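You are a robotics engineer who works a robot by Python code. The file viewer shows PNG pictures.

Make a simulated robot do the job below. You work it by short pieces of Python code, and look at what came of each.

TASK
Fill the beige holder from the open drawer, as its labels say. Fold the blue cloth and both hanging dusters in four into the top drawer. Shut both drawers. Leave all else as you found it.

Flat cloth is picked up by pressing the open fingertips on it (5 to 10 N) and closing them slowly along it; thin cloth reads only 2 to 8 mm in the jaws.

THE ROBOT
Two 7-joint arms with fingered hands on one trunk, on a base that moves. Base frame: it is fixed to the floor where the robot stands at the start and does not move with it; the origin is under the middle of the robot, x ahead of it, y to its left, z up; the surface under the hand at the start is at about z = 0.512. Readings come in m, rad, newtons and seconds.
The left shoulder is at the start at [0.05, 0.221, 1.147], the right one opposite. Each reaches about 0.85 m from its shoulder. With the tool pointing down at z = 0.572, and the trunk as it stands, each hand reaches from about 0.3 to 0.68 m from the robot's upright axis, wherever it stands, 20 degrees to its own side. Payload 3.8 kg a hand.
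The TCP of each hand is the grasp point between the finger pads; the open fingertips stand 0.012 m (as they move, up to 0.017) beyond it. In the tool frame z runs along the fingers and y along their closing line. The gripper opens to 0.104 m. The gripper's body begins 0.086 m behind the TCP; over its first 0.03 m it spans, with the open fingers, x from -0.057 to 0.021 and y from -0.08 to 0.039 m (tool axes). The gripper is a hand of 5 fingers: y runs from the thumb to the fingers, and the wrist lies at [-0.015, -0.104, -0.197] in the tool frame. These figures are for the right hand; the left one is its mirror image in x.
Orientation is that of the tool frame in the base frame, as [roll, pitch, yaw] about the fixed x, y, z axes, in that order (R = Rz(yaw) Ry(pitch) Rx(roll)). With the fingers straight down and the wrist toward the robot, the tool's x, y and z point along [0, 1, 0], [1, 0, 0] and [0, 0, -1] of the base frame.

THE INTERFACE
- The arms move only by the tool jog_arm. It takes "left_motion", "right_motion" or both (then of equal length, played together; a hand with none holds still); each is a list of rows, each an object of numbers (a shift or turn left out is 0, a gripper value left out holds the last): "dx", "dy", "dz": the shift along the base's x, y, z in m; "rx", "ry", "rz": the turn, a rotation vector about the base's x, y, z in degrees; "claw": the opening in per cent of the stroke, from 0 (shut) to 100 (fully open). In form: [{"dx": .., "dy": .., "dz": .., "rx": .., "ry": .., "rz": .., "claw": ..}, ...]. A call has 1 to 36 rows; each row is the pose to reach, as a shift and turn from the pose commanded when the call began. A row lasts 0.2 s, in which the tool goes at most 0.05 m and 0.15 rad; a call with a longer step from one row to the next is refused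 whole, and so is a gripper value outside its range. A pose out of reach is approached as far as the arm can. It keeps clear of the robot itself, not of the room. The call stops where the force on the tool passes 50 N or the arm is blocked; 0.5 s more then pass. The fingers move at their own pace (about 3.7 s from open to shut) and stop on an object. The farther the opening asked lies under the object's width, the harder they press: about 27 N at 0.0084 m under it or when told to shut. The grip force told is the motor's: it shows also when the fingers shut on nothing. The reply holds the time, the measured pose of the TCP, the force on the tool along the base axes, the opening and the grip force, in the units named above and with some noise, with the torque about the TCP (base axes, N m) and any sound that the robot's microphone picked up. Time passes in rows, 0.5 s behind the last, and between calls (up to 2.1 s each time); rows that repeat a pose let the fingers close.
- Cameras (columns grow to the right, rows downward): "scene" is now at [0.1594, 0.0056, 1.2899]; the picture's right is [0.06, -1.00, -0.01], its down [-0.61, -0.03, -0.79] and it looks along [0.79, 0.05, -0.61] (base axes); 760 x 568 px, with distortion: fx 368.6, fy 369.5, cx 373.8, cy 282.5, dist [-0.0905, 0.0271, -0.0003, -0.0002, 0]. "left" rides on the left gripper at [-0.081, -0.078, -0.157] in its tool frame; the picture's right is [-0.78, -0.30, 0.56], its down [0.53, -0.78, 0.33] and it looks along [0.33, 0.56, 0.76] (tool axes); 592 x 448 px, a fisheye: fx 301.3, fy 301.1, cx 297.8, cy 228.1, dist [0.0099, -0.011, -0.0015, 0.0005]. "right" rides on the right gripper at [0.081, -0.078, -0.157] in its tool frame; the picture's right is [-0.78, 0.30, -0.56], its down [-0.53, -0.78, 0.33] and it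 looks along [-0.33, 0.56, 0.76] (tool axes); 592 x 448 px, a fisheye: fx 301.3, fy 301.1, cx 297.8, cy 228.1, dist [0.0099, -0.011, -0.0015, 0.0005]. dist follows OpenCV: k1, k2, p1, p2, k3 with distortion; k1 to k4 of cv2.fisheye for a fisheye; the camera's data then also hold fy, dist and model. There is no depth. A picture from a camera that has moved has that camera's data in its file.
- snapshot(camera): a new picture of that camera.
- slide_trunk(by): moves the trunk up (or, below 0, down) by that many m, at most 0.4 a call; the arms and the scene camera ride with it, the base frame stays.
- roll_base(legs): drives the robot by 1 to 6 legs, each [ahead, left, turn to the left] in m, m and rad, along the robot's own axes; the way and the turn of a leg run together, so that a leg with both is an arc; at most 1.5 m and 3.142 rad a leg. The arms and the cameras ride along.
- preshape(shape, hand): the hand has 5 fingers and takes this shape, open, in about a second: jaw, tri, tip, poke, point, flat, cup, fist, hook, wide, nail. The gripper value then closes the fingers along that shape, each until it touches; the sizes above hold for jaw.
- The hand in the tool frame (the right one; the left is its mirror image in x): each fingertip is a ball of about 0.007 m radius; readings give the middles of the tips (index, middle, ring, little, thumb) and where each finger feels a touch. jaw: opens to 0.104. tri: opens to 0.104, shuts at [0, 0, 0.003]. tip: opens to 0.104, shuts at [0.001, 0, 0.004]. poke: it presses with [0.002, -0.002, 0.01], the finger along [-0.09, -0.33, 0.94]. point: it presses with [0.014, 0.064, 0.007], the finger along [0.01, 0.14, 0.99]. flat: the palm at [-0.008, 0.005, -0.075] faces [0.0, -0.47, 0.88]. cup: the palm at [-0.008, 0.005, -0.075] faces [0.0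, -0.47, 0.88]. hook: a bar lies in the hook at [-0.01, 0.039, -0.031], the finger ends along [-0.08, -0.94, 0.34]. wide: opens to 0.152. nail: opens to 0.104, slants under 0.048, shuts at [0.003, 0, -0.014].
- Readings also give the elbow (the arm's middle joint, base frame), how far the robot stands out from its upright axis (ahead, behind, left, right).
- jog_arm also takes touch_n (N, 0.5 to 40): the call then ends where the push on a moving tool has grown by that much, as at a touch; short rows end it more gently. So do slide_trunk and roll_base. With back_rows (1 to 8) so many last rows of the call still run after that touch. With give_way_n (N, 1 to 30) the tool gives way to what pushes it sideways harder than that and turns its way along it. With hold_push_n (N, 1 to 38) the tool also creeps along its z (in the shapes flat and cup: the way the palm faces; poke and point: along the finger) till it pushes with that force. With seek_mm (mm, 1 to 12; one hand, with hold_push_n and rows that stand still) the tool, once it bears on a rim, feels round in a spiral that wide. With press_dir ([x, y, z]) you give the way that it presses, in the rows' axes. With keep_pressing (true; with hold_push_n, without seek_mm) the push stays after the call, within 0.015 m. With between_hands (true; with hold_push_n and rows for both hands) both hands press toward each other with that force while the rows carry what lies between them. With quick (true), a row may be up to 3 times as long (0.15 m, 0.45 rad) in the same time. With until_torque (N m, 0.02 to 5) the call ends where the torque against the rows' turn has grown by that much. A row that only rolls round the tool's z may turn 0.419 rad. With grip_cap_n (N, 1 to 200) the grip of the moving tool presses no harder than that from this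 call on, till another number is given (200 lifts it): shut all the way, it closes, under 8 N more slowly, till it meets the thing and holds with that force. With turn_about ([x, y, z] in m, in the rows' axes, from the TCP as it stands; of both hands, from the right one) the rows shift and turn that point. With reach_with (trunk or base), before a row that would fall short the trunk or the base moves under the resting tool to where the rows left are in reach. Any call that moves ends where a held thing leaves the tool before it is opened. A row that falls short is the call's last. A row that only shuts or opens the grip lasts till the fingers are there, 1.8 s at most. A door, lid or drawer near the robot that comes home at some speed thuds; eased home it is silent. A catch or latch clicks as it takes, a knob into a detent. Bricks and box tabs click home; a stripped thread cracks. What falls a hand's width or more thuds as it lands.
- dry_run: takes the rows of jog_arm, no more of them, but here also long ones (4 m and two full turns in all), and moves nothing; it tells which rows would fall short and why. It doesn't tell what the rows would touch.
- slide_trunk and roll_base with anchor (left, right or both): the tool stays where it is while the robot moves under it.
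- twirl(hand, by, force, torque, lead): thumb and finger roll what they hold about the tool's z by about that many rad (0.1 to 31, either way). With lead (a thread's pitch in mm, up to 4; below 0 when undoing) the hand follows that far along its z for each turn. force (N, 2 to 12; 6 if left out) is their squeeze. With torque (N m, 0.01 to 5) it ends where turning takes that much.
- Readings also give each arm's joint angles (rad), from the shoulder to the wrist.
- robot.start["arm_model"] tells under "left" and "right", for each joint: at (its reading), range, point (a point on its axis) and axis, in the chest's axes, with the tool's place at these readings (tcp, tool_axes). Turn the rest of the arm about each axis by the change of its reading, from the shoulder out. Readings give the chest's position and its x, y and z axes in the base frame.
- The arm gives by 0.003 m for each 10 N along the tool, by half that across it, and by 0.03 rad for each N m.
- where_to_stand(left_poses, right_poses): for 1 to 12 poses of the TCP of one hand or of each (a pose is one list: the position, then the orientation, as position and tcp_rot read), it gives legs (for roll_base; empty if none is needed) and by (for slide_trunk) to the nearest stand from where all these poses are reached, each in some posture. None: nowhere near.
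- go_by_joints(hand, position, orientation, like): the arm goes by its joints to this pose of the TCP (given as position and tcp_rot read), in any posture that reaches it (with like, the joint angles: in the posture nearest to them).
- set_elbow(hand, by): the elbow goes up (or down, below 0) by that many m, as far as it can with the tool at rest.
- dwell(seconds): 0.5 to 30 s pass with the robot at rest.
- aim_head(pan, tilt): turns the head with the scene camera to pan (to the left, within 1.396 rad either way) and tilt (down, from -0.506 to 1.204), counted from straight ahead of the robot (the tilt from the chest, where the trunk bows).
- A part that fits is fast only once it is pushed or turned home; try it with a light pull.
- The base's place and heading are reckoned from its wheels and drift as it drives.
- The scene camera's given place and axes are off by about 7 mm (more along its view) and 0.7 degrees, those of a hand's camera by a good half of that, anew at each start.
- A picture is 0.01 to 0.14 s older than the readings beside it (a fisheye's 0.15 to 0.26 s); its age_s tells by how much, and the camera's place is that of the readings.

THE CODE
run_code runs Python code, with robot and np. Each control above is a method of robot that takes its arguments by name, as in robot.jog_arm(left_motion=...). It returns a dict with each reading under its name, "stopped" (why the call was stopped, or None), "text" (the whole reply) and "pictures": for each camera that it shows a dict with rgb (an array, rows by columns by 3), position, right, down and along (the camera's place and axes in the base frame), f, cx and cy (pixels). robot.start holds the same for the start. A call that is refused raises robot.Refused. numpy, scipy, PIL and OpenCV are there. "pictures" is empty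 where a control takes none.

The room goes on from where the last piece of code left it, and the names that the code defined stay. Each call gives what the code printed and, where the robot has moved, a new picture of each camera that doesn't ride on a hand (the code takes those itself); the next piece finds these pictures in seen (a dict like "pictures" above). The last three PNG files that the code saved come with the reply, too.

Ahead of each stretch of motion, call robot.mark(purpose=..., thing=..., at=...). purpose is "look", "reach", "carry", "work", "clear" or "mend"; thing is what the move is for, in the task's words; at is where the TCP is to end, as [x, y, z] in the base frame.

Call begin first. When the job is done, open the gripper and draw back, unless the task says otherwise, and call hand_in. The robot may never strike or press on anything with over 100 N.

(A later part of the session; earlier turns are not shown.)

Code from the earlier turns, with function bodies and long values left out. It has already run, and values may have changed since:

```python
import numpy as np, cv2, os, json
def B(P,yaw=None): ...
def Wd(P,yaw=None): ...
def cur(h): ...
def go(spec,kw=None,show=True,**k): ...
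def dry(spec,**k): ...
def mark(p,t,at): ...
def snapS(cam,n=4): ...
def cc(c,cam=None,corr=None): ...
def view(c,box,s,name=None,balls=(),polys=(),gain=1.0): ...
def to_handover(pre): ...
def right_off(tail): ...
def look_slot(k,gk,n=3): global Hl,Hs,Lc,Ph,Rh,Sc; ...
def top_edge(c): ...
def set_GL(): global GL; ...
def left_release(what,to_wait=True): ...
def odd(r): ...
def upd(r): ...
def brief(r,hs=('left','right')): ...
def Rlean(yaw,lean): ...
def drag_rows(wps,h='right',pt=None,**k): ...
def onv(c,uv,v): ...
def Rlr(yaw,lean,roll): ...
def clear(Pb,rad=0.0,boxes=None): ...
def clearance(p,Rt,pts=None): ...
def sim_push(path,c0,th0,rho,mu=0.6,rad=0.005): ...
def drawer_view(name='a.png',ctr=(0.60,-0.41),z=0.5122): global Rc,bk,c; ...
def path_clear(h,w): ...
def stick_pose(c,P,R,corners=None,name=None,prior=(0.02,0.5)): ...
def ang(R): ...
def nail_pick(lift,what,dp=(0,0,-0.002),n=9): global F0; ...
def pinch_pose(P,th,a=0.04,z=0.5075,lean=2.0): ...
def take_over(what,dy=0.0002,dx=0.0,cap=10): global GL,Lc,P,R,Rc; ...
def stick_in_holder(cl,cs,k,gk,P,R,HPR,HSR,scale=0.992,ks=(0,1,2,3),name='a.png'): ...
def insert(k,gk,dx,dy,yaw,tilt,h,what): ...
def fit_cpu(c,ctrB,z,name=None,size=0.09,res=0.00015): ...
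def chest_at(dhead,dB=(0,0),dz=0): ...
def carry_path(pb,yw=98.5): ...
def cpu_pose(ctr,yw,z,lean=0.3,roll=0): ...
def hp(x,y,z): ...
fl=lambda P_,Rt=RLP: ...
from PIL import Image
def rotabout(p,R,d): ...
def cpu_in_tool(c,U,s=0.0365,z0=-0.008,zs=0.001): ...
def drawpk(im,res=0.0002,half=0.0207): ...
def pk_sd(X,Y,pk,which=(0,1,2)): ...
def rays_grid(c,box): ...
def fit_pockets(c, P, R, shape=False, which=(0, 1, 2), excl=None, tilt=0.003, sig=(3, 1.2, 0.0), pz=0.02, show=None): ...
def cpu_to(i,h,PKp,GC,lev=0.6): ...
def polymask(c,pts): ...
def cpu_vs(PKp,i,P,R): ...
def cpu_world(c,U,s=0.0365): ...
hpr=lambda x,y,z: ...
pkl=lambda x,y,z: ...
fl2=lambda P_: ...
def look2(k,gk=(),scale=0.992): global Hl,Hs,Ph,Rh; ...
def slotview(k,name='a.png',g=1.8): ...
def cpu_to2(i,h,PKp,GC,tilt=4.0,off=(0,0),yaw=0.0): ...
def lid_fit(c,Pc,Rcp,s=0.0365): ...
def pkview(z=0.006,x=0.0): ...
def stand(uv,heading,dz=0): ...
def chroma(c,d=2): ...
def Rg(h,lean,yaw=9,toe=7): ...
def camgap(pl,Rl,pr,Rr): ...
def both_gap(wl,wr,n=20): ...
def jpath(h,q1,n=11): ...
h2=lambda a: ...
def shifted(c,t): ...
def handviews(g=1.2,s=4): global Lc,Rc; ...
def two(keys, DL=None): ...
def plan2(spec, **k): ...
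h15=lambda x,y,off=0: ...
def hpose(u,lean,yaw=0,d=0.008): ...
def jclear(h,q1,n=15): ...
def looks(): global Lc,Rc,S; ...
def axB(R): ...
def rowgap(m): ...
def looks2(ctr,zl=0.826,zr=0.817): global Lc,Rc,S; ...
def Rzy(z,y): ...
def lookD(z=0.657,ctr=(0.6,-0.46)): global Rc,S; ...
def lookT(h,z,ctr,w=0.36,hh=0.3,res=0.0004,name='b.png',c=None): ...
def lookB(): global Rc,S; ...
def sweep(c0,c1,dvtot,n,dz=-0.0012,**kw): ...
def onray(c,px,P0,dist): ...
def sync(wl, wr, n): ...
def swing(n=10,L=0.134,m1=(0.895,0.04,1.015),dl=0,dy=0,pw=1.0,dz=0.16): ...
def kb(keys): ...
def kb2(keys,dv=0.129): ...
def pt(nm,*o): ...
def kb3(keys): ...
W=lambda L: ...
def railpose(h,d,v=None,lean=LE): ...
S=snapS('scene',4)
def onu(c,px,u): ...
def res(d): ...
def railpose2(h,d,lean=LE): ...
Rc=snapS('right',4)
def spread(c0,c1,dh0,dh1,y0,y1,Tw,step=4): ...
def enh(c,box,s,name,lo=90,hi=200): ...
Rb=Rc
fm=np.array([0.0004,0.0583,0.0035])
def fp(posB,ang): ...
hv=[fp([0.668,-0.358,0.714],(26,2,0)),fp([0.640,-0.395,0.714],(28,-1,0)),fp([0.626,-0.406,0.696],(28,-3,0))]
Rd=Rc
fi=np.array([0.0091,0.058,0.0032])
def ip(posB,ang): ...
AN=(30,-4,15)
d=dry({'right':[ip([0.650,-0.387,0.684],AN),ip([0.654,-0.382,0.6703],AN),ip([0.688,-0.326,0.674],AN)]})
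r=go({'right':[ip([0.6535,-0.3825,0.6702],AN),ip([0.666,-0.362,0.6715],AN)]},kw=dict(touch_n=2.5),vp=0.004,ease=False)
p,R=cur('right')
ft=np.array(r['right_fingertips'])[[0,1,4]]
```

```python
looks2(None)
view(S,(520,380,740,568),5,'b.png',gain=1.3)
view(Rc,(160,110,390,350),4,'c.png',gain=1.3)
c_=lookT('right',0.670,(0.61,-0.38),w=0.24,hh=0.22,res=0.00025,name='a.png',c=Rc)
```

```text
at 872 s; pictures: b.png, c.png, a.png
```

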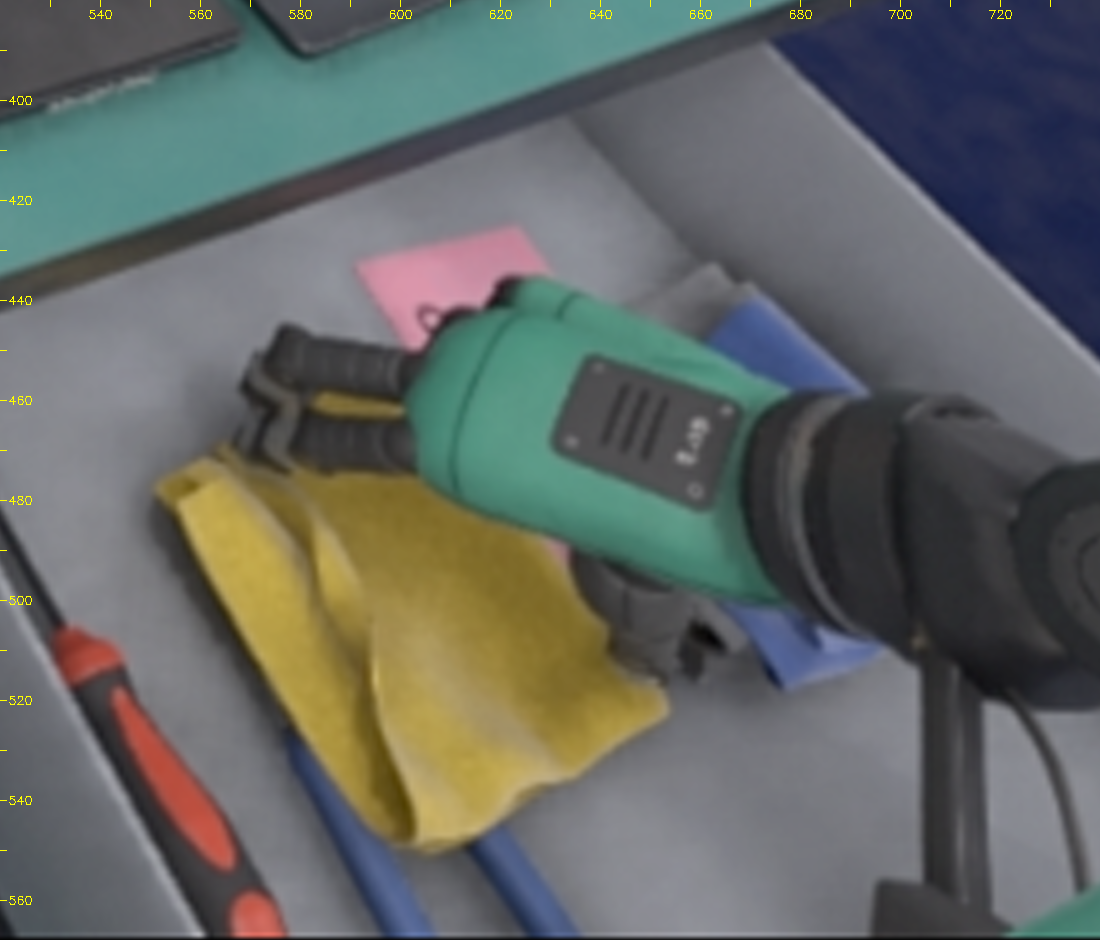

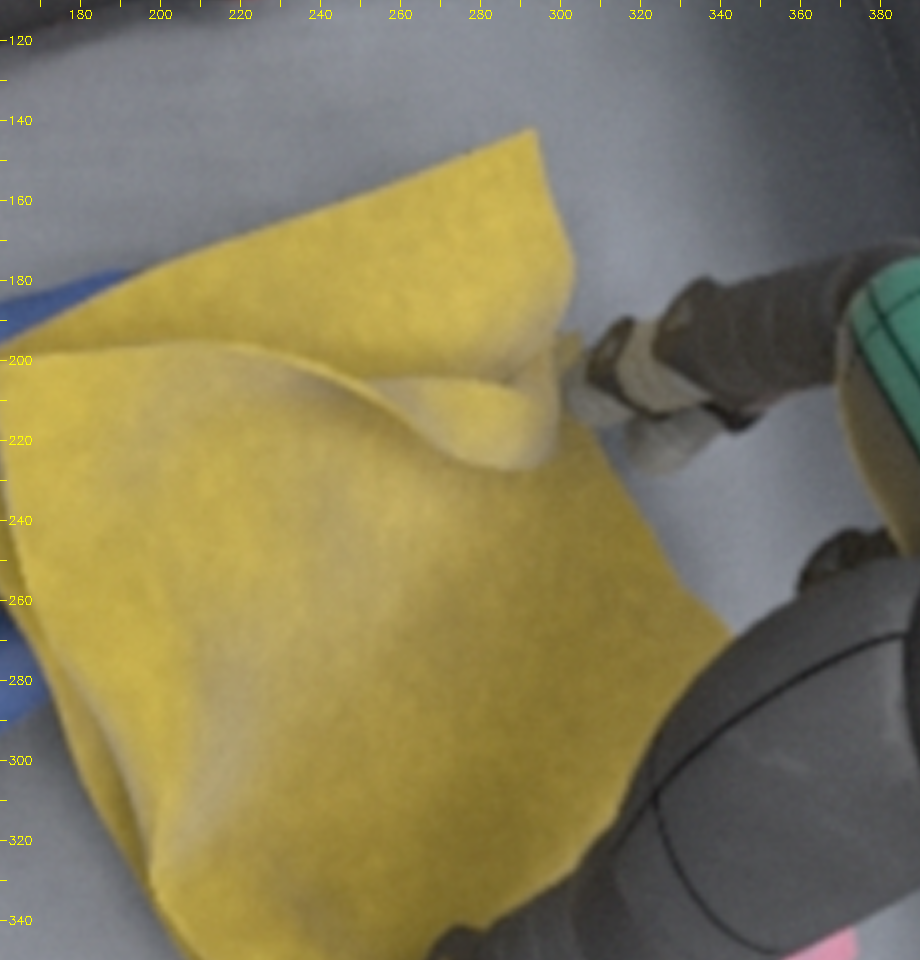

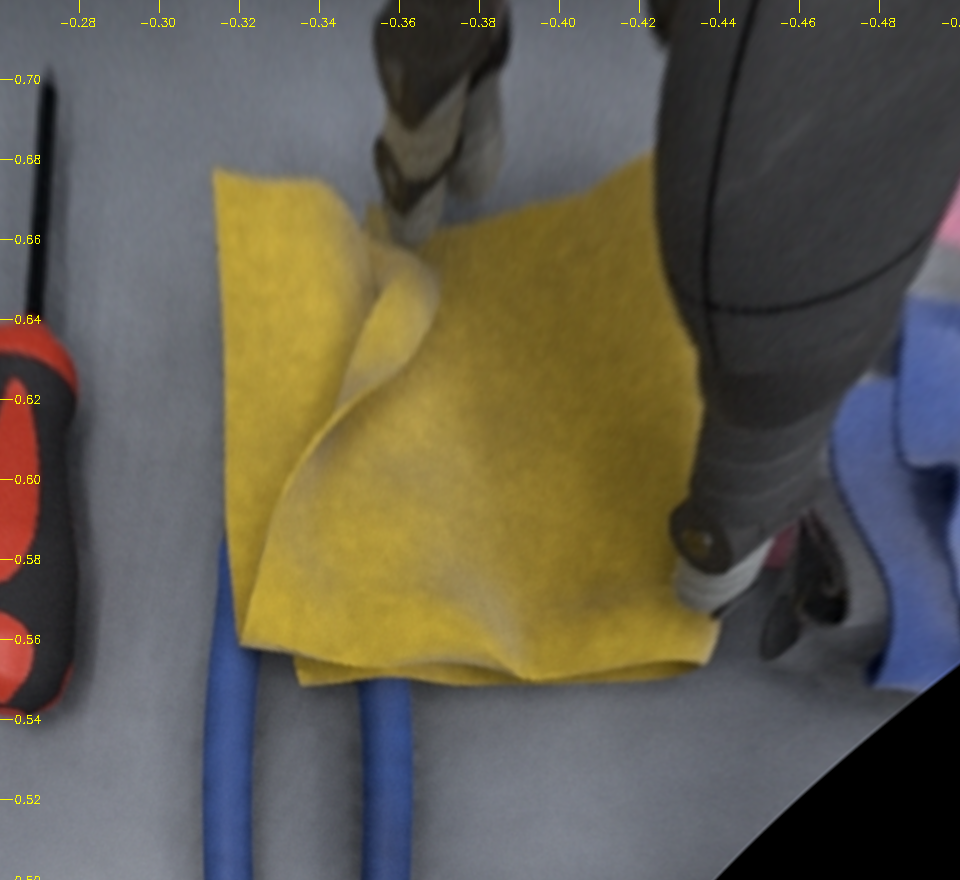

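```python
Re=snapS('right',10)
view(Re,(235,165,345,255),9,'a.png',gain=1.5)
enh(Re,(235,165,345,255),9,'b.png',70,160)
view(snapS('scene',8),(545,435,625,525),10,'c.png',gain=1.5)
```

```text
at 879 s; pictures: a.png, b.png, c.png
```

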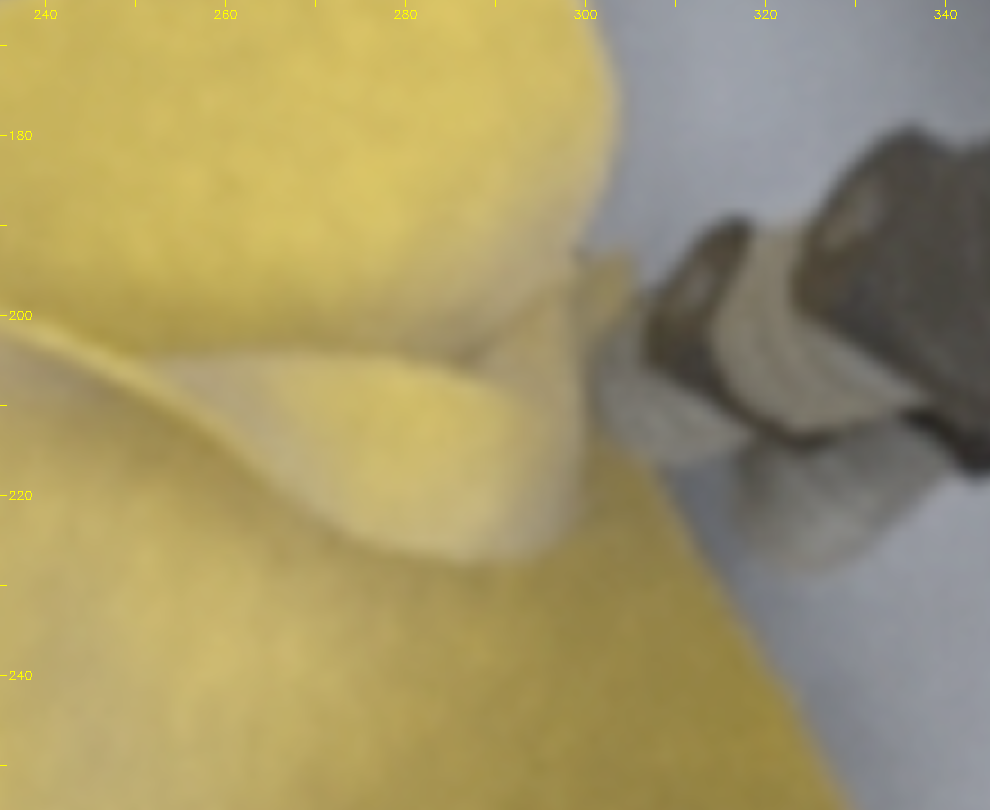

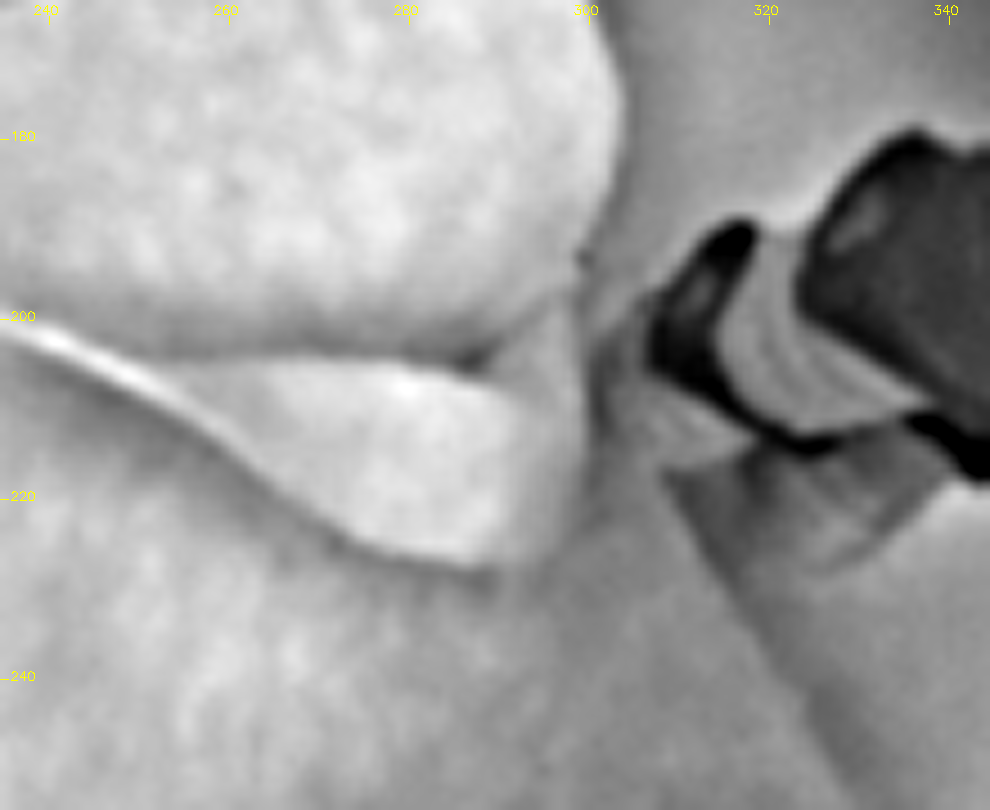

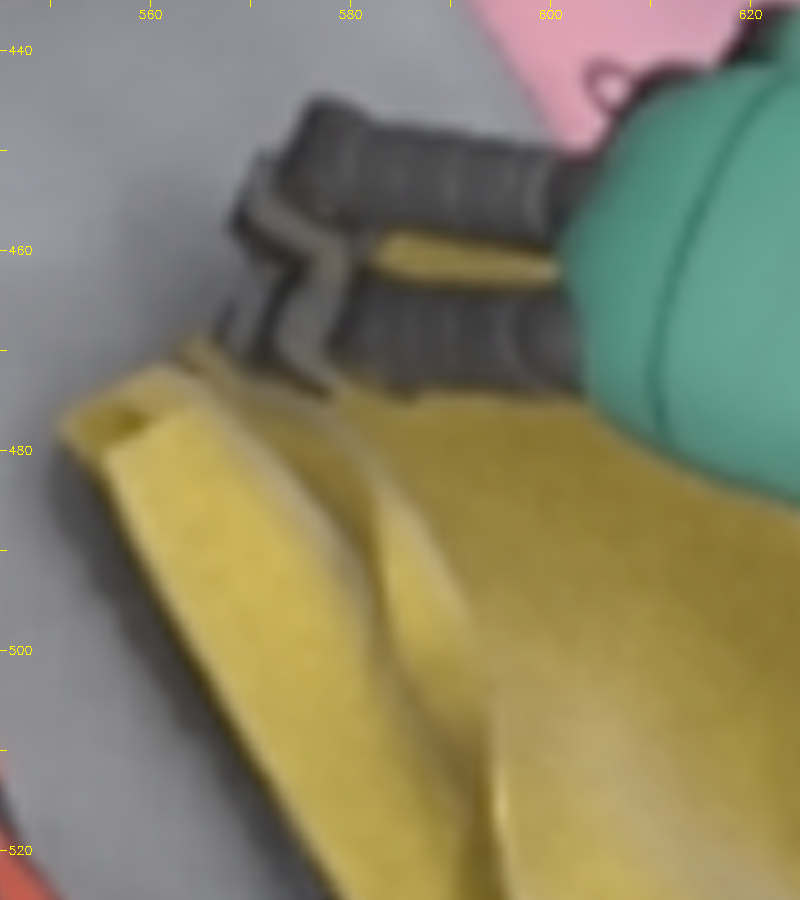

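```python
r=go({'right':[ip([0.670,-0.359,0.6685],AN),ip([0.677,-0.352,0.6665],AN),ip([0.681,-0.343,0.6662],AN)]},kw=dict(touch_n=2.5),vp=0.003,ease=False)
p,R=cur('right'); ft=np.array(r['right_fingertips'])[[0,1,4]]; print([B(x) for x in p+R.apply(ft)])
Rf=snapS('right',3)
Rf=snapS('right',6); S=snapS('scene',5)
view(Rf,(200,130,360,290),6,'a.png',gain=1.5)
view(S,(540,425,670,555),7,'b.png',gain=1.4)
c_=lookT('right',0.670,(0.61,-0.38),w=0.24,hh=0.22,res=0.00025,name='c.png',c=Rf)
```

```text
t 883.4 stopped: None
  right B [ 0.635  -0.3786  0.6757] F [0.3, -0.2, 0.1]  w 0.0962 gf 0.2 elb [ 0.32 -0.4   1.12] q [ 1.78  2.04 -2.56  1.96  1.06 -0.14 -0.46] touch None
[array([ 0.6806, -0.3428,  0.666 ]), array([ 0.6898, -0.357 ,  0.67  ]), array([ 0.5832, -0.4096,  0.6774])]
at 887 s; pictures: scene, a.png, b.png, c.png
```

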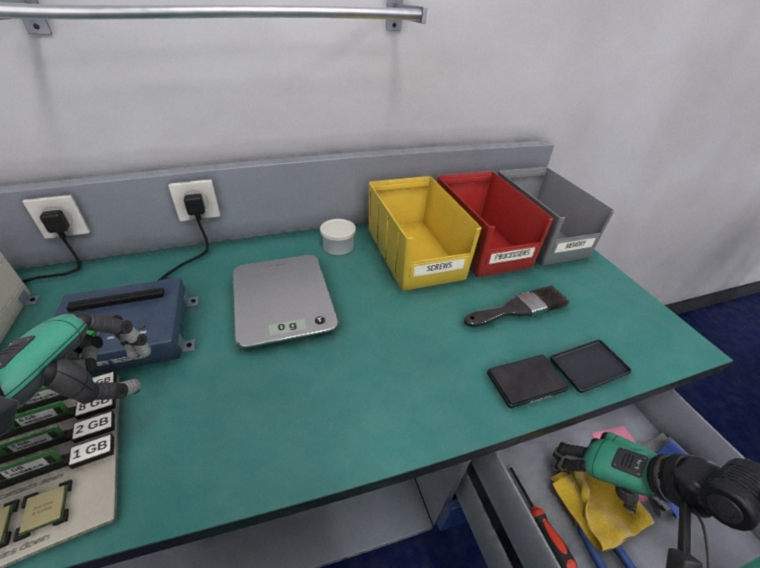

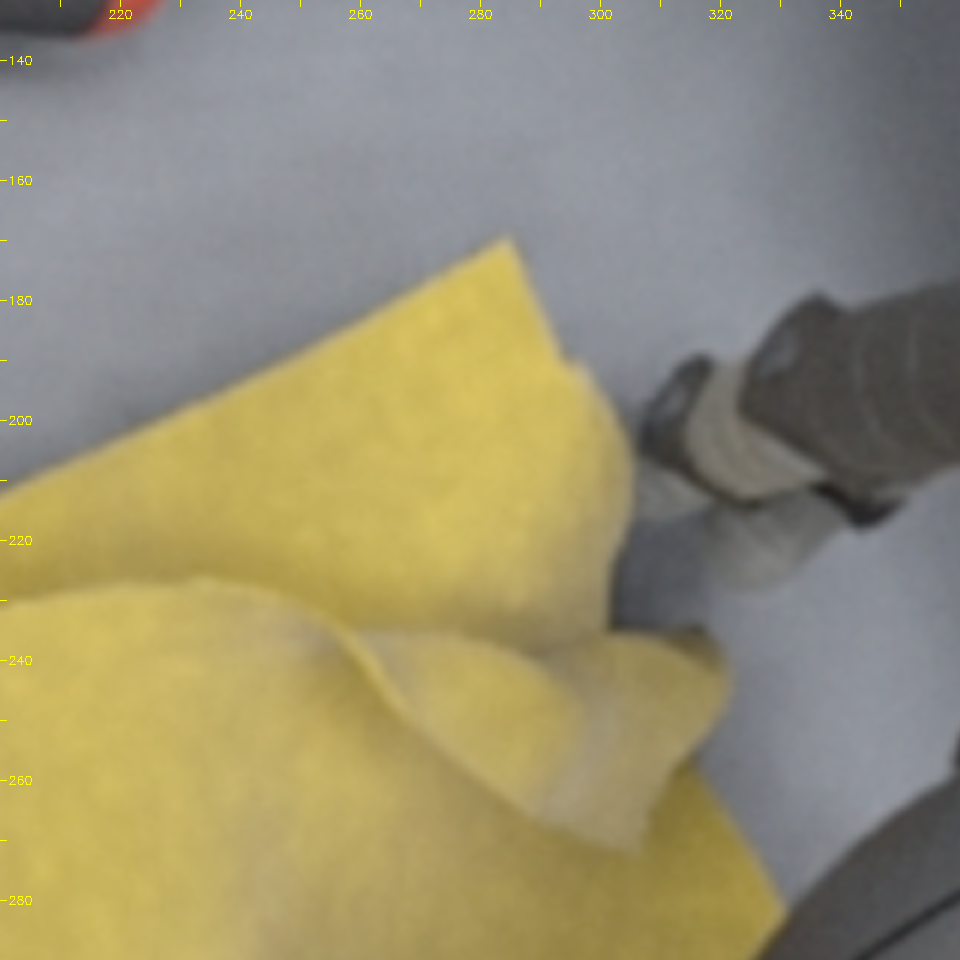

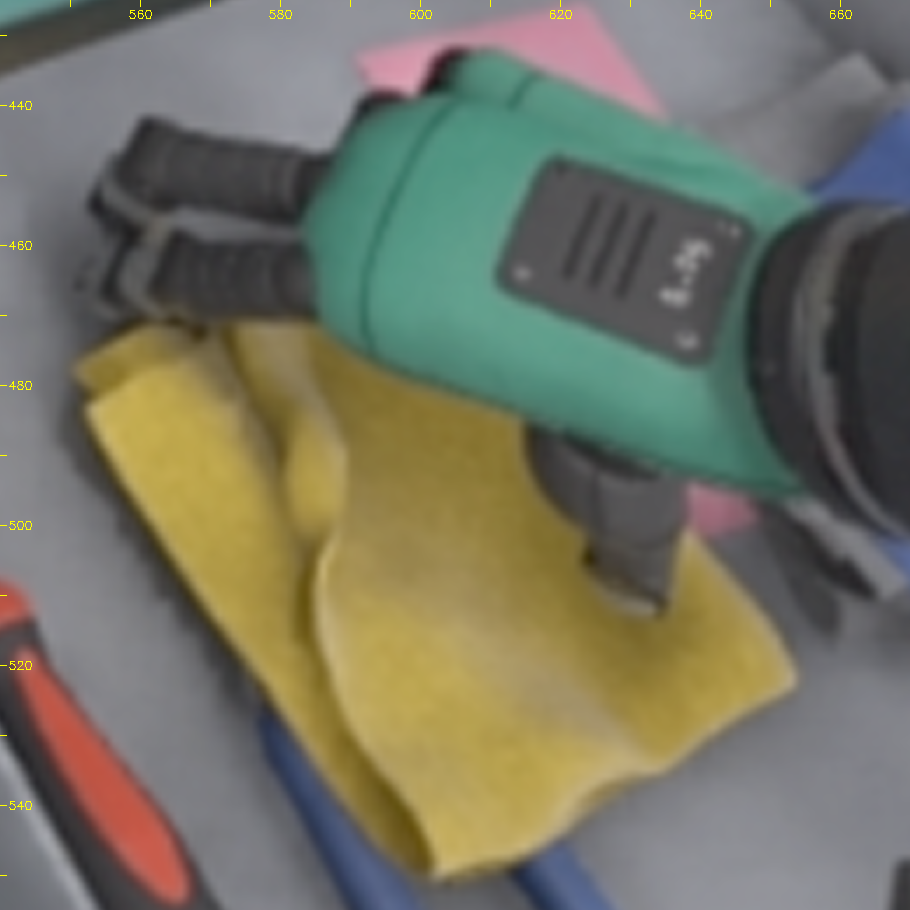

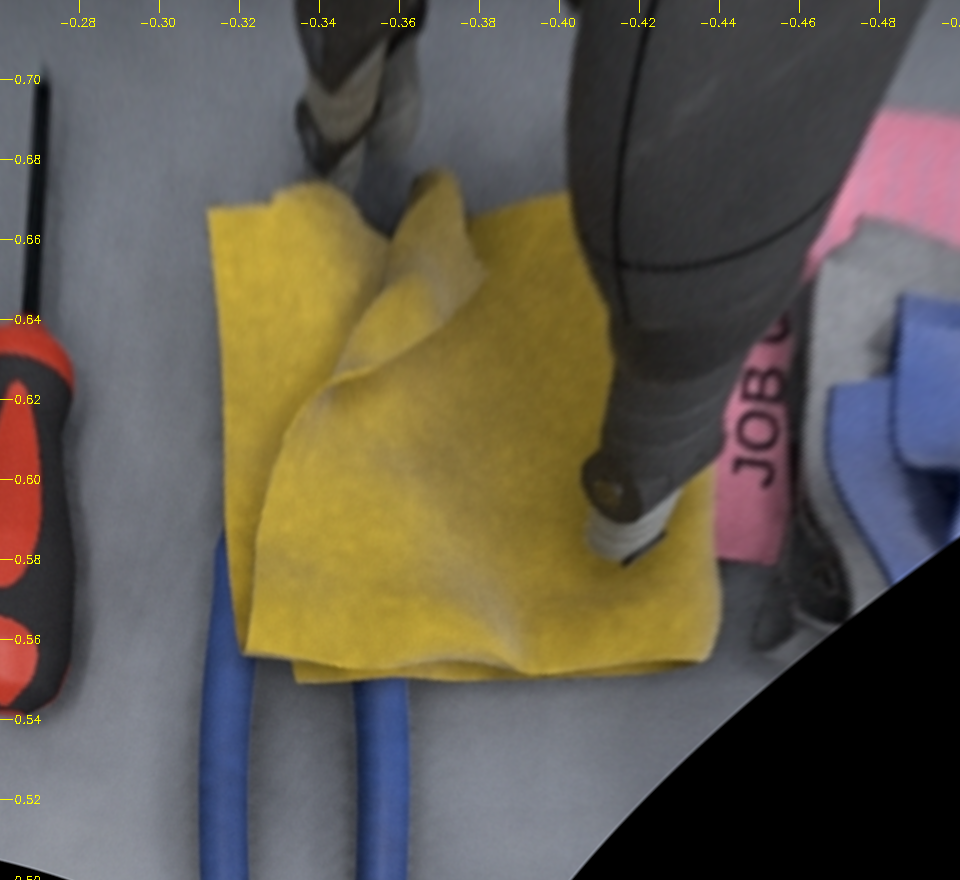

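```python
mark('mend','yellow duster (flipped corner)',Wd([0.55,-0.385,0.70]))
r=go({'right':[ip([0.684,-0.343,0.685],AN),ip([0.668,-0.347,0.715],(28,-3,8)),ip([0.625,-0.355,0.722],(26,-2,0))]},vp=0.018,vr=0.08)
r=upd(robot.preshape(shape='point',hand='right')); brief(r,('right',)); print(r['right_fingertips'])
Rg_=snapS('right',2); Rg_=snapS('right',5); S=snapS('scene',3)
Image.fromarray(cv2.resize(cc(Rg_)['rgb'],None,fx=2,fy=2,interpolation=cv2.INTER_CUBIC)).save('a.png')
view(Rg_,(220,160,380,320),6,'b.png',gain=1.4)
c_=lookT('right',0.674,(0.61,-0.38),w=0.24,hh=0.22,res=0.00025,name='c.png',c=Rg_)
```

```text
t 889.2 stopped: None
  right B [ 0.5768 -0.3885  0.727 ] F [0.1, -0.1, -0.1]  w 0.0962 gf 0.0 elb [ 0.42 -0.41  1.25] q [ 0.31  1.99 -1.52  1.98  0.93  0.42  0.24] touch None
t 891.0 stopped: None
  right B [ 0.5768 -0.3886  0.7272] F [-0.1, 0.0, 0.1]  w 0.0 gf 0.1 elb [ 0.42 -0.41  1.25] q [ 0.31  1.99 -1.52  1.98  0.93  0.42  0.24] touch None
[[0.014, 0.0637, -0.0012], [-0.0094, -0.007, -0.0567], [-0.0253, -0.01, -0.0595], [-0.0374, -0.0097, -0.0616], [0.0184, 0.034, -0.0276]]
at 891 s; pictures: scene, a.png, b.png, c.png
```

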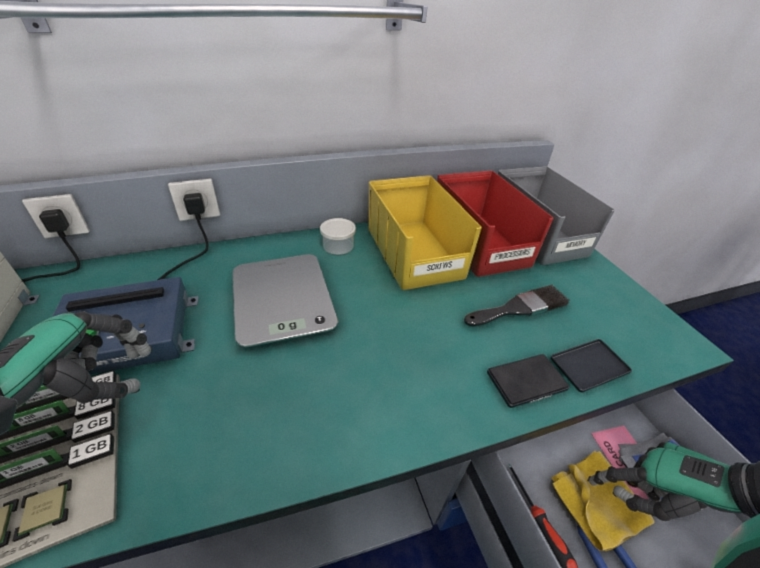

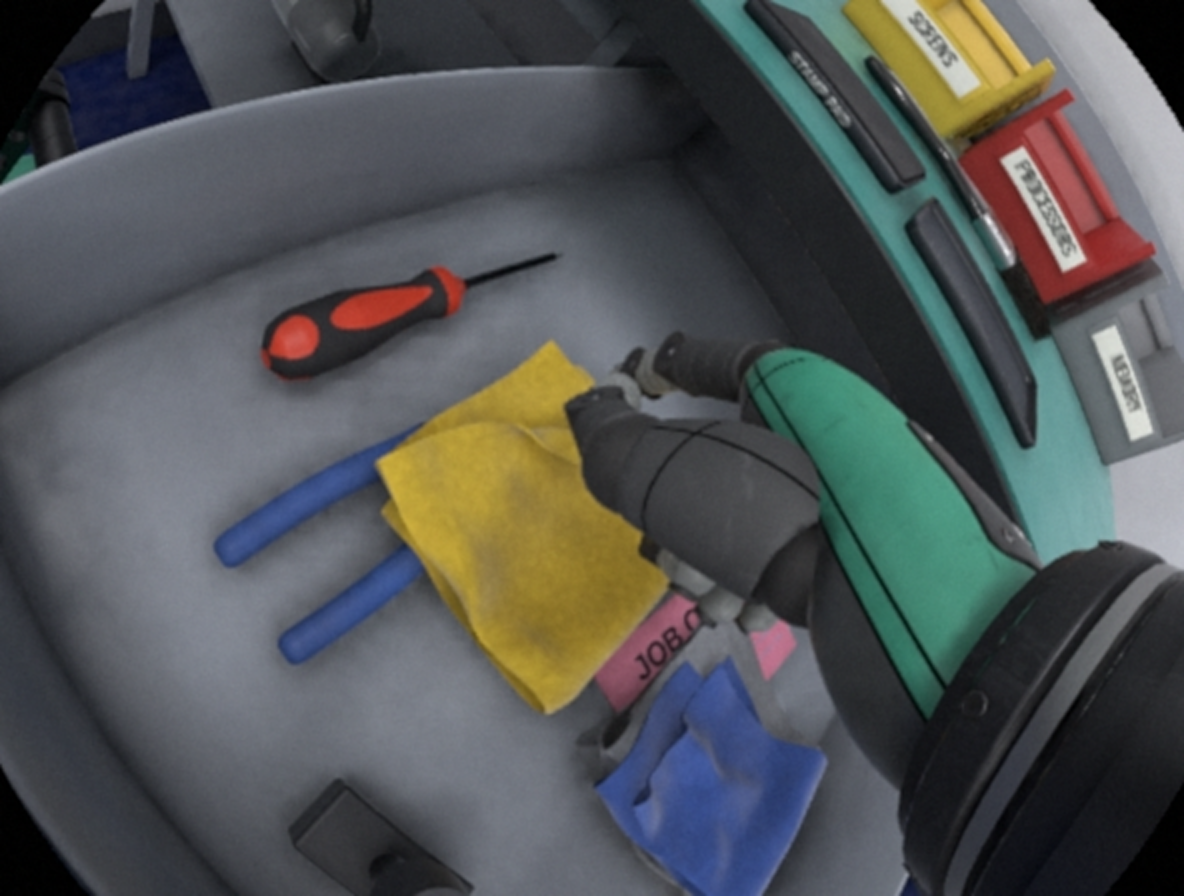

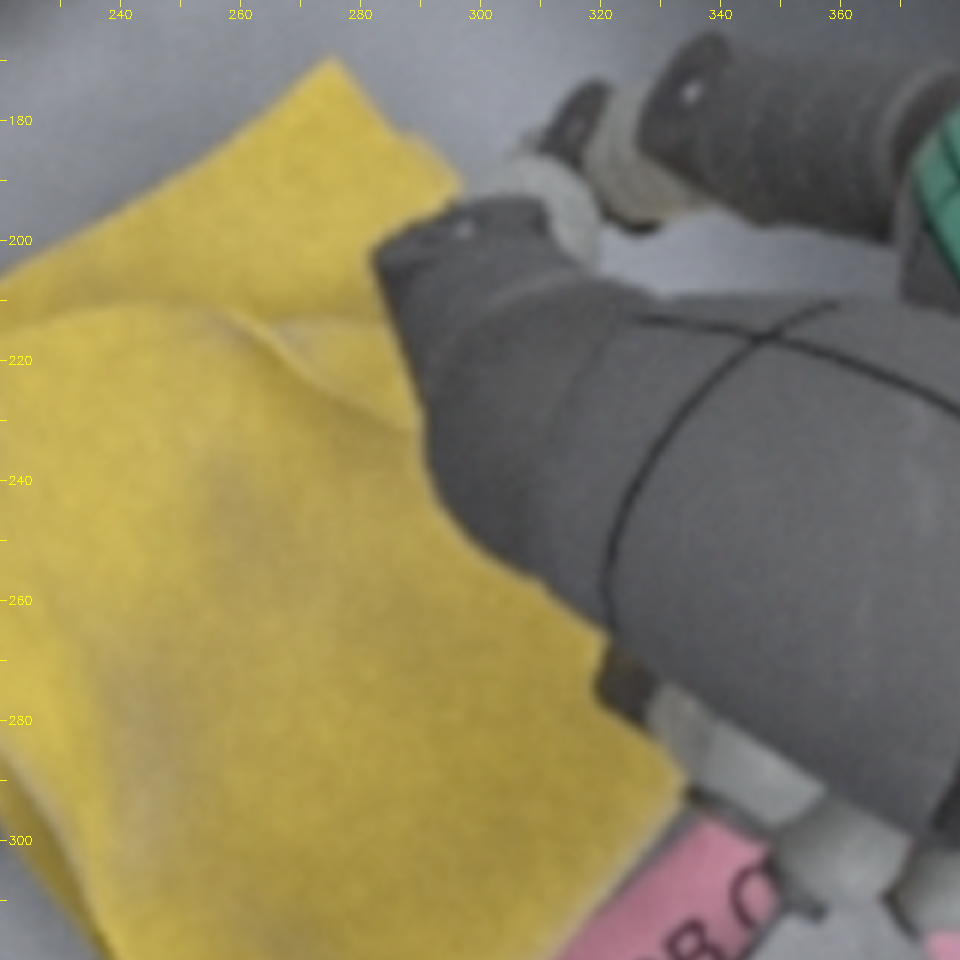

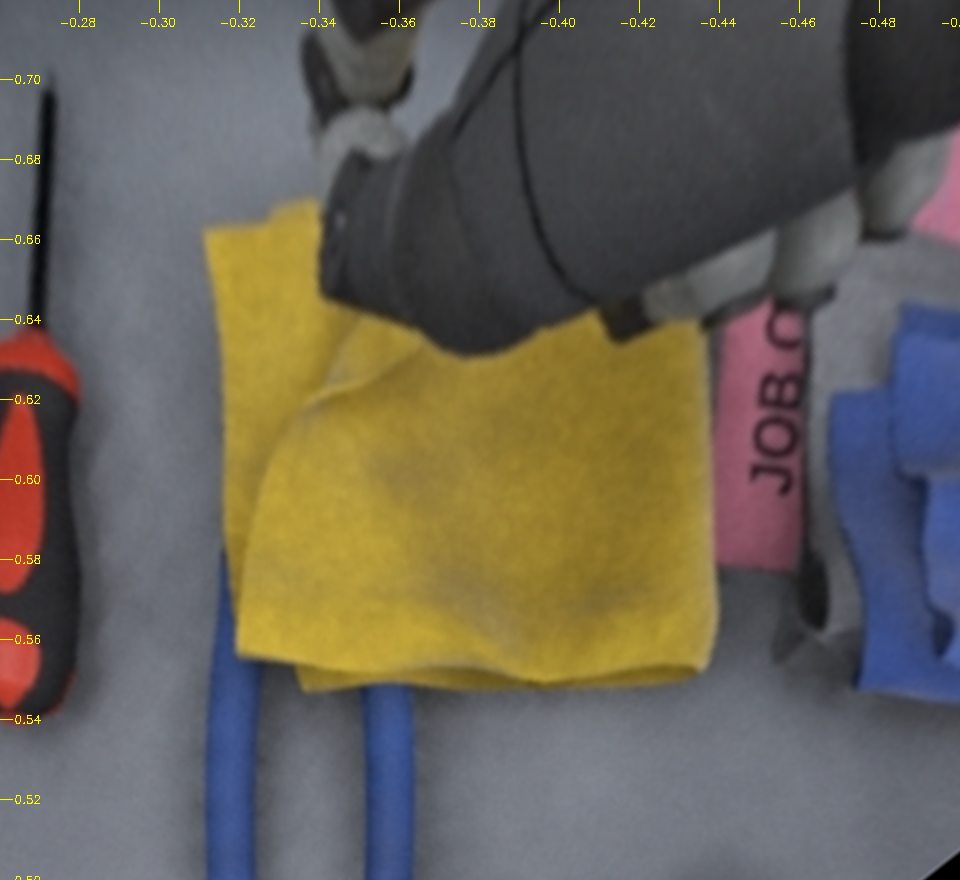

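```python
pt('wall',(Rf,(257,234)),(Rg_,(263,215)))
pt('layer3 corner',(Rf,(284.5,169.5)),(Rg_,(275.5,169.5)))
fq=np.array([0.014,0.0637,-0.0012])
def qp(posB,ang):
    R_=Rlr(*ang); return (Wd(posB)-R_.apply(fq),R_)
AP=(26,0,0)
w_in=[qp([0.612,-0.366,0.69],AP),qp([0.614,-0.366,0.6735],AP)]
w_pl=[qp([0.630,-0.355,0.676],AP),qp([0.646,-0.342,0.6805],AP),qp([0.666,-0.333,0.681],AP),qp([0.688,-0.326,0.680],AP)]
d=dry({'right':w_in+w_pl})
if d['text'].startswith('every row'):
    mark('mend','yellow duster (flipped corner)',w_pl[-1][0])
    r=go({'right':w_in},kw=dict(touch_n=2.5),vp=0.01)
    Sx=snapS('scene',3); view(Sx,(540,425,670,555),7,'a.png',gain=1.4)
    if not r['stopped']:
        r=go({'right':w_pl},kw=dict(touch_n=2.5),vp=0.005,ease=False)
    p,R=cur('right'); print(B(p+R.apply(r['right_fingertips'][0])))
    S=snapS('scene',5); view(S,(530,425,660,555),7,'b.png',gain=1.4)
    Rh=snapS('right',5); view(Rh,(160,140,380,340),5,'c.png',gain=1.4)
```

```text
wall [ 0.6241 -0.3387  0.6735] [0.0001, 0.0001]
layer3 corner [ 0.6627 -0.3093  0.6766] [0.0, 0.0]
5 rows: every row is in reach
right fingertips at the last pose, as now bent (base frame): [[0.738, -0.189, 0.68], [0.695, -0.251, 0.735], [0.702, -0.265, 0.738], [0.709, -0.275, 0.74], [0.711, -0.204, 0.705]]
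t 893.9 stopped: None
  right B [ 0.5628 -0.407   0.6725] F [0.4, 0.2, 0.4]  w 0.096 gf 0.1 elb [ 0.43 -0.42  1.19] q [ 0.3   1.8  -1.59  1.76  0.95  0.54  0.2 ] touch None
t 897.9 stopped: None
  right B [ 0.6378 -0.3662  0.6783] F [-0.1, -0.1, -0.1]  w 0.0 gf 0.0 elb [ 0.43 -0.43  1.18] q [ 0.35  1.76 -1.42  1.85  0.92  0.29  0.27] touch None
[ 0.6881 -0.3257  0.6779]
at 898 s; pictures: scene, a.png, b.png, c.png
```

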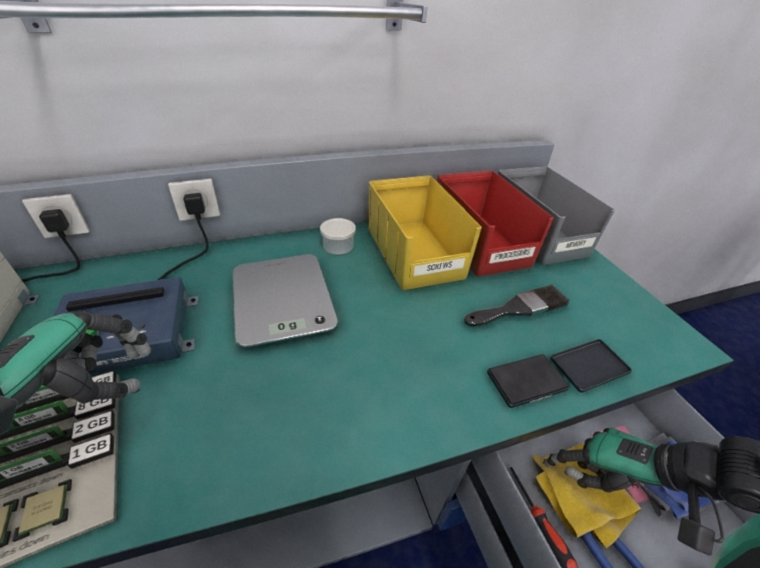

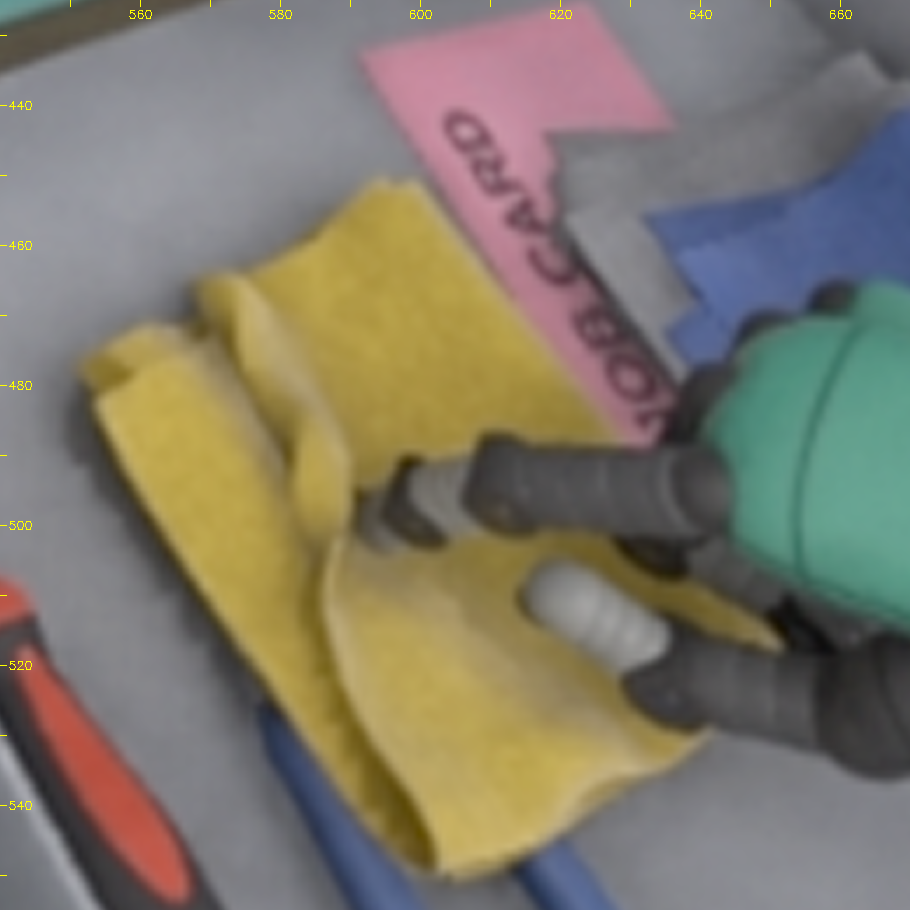

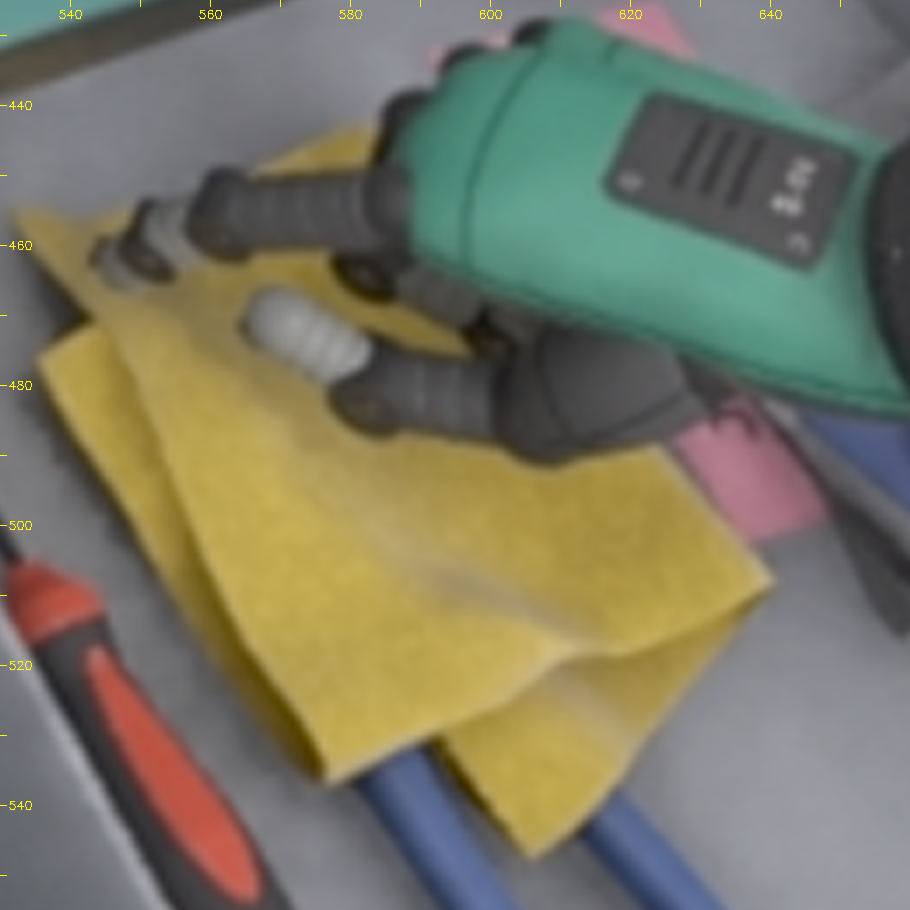

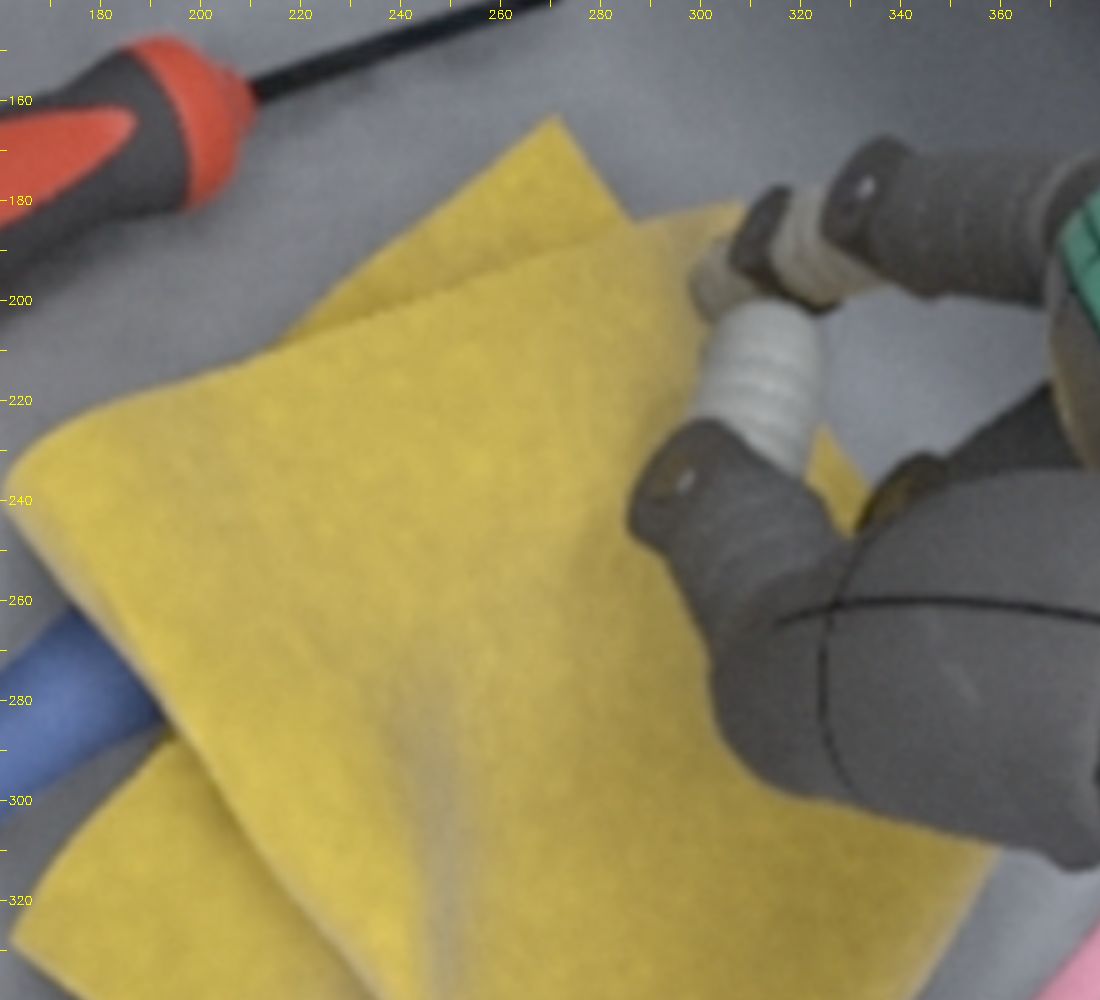

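```python
c_=lookT('right',0.672,(0.60,-0.37),w=0.28,hh=0.28,res=0.0003,name='a.png',c=Rh)
c_=lookT('scene',0.666,(0.63,-0.37),w=0.28,hh=0.24,res=0.0003,name='b.png',c=S)
Image.fromarray(cv2.resize(cc(Rh)['rgb'],None,fx=2,fy=2,interpolation=cv2.INTER_CUBIC)).save('c.png')
```

```text
at 898 s; pictures: a.png, b.png, c.png
```

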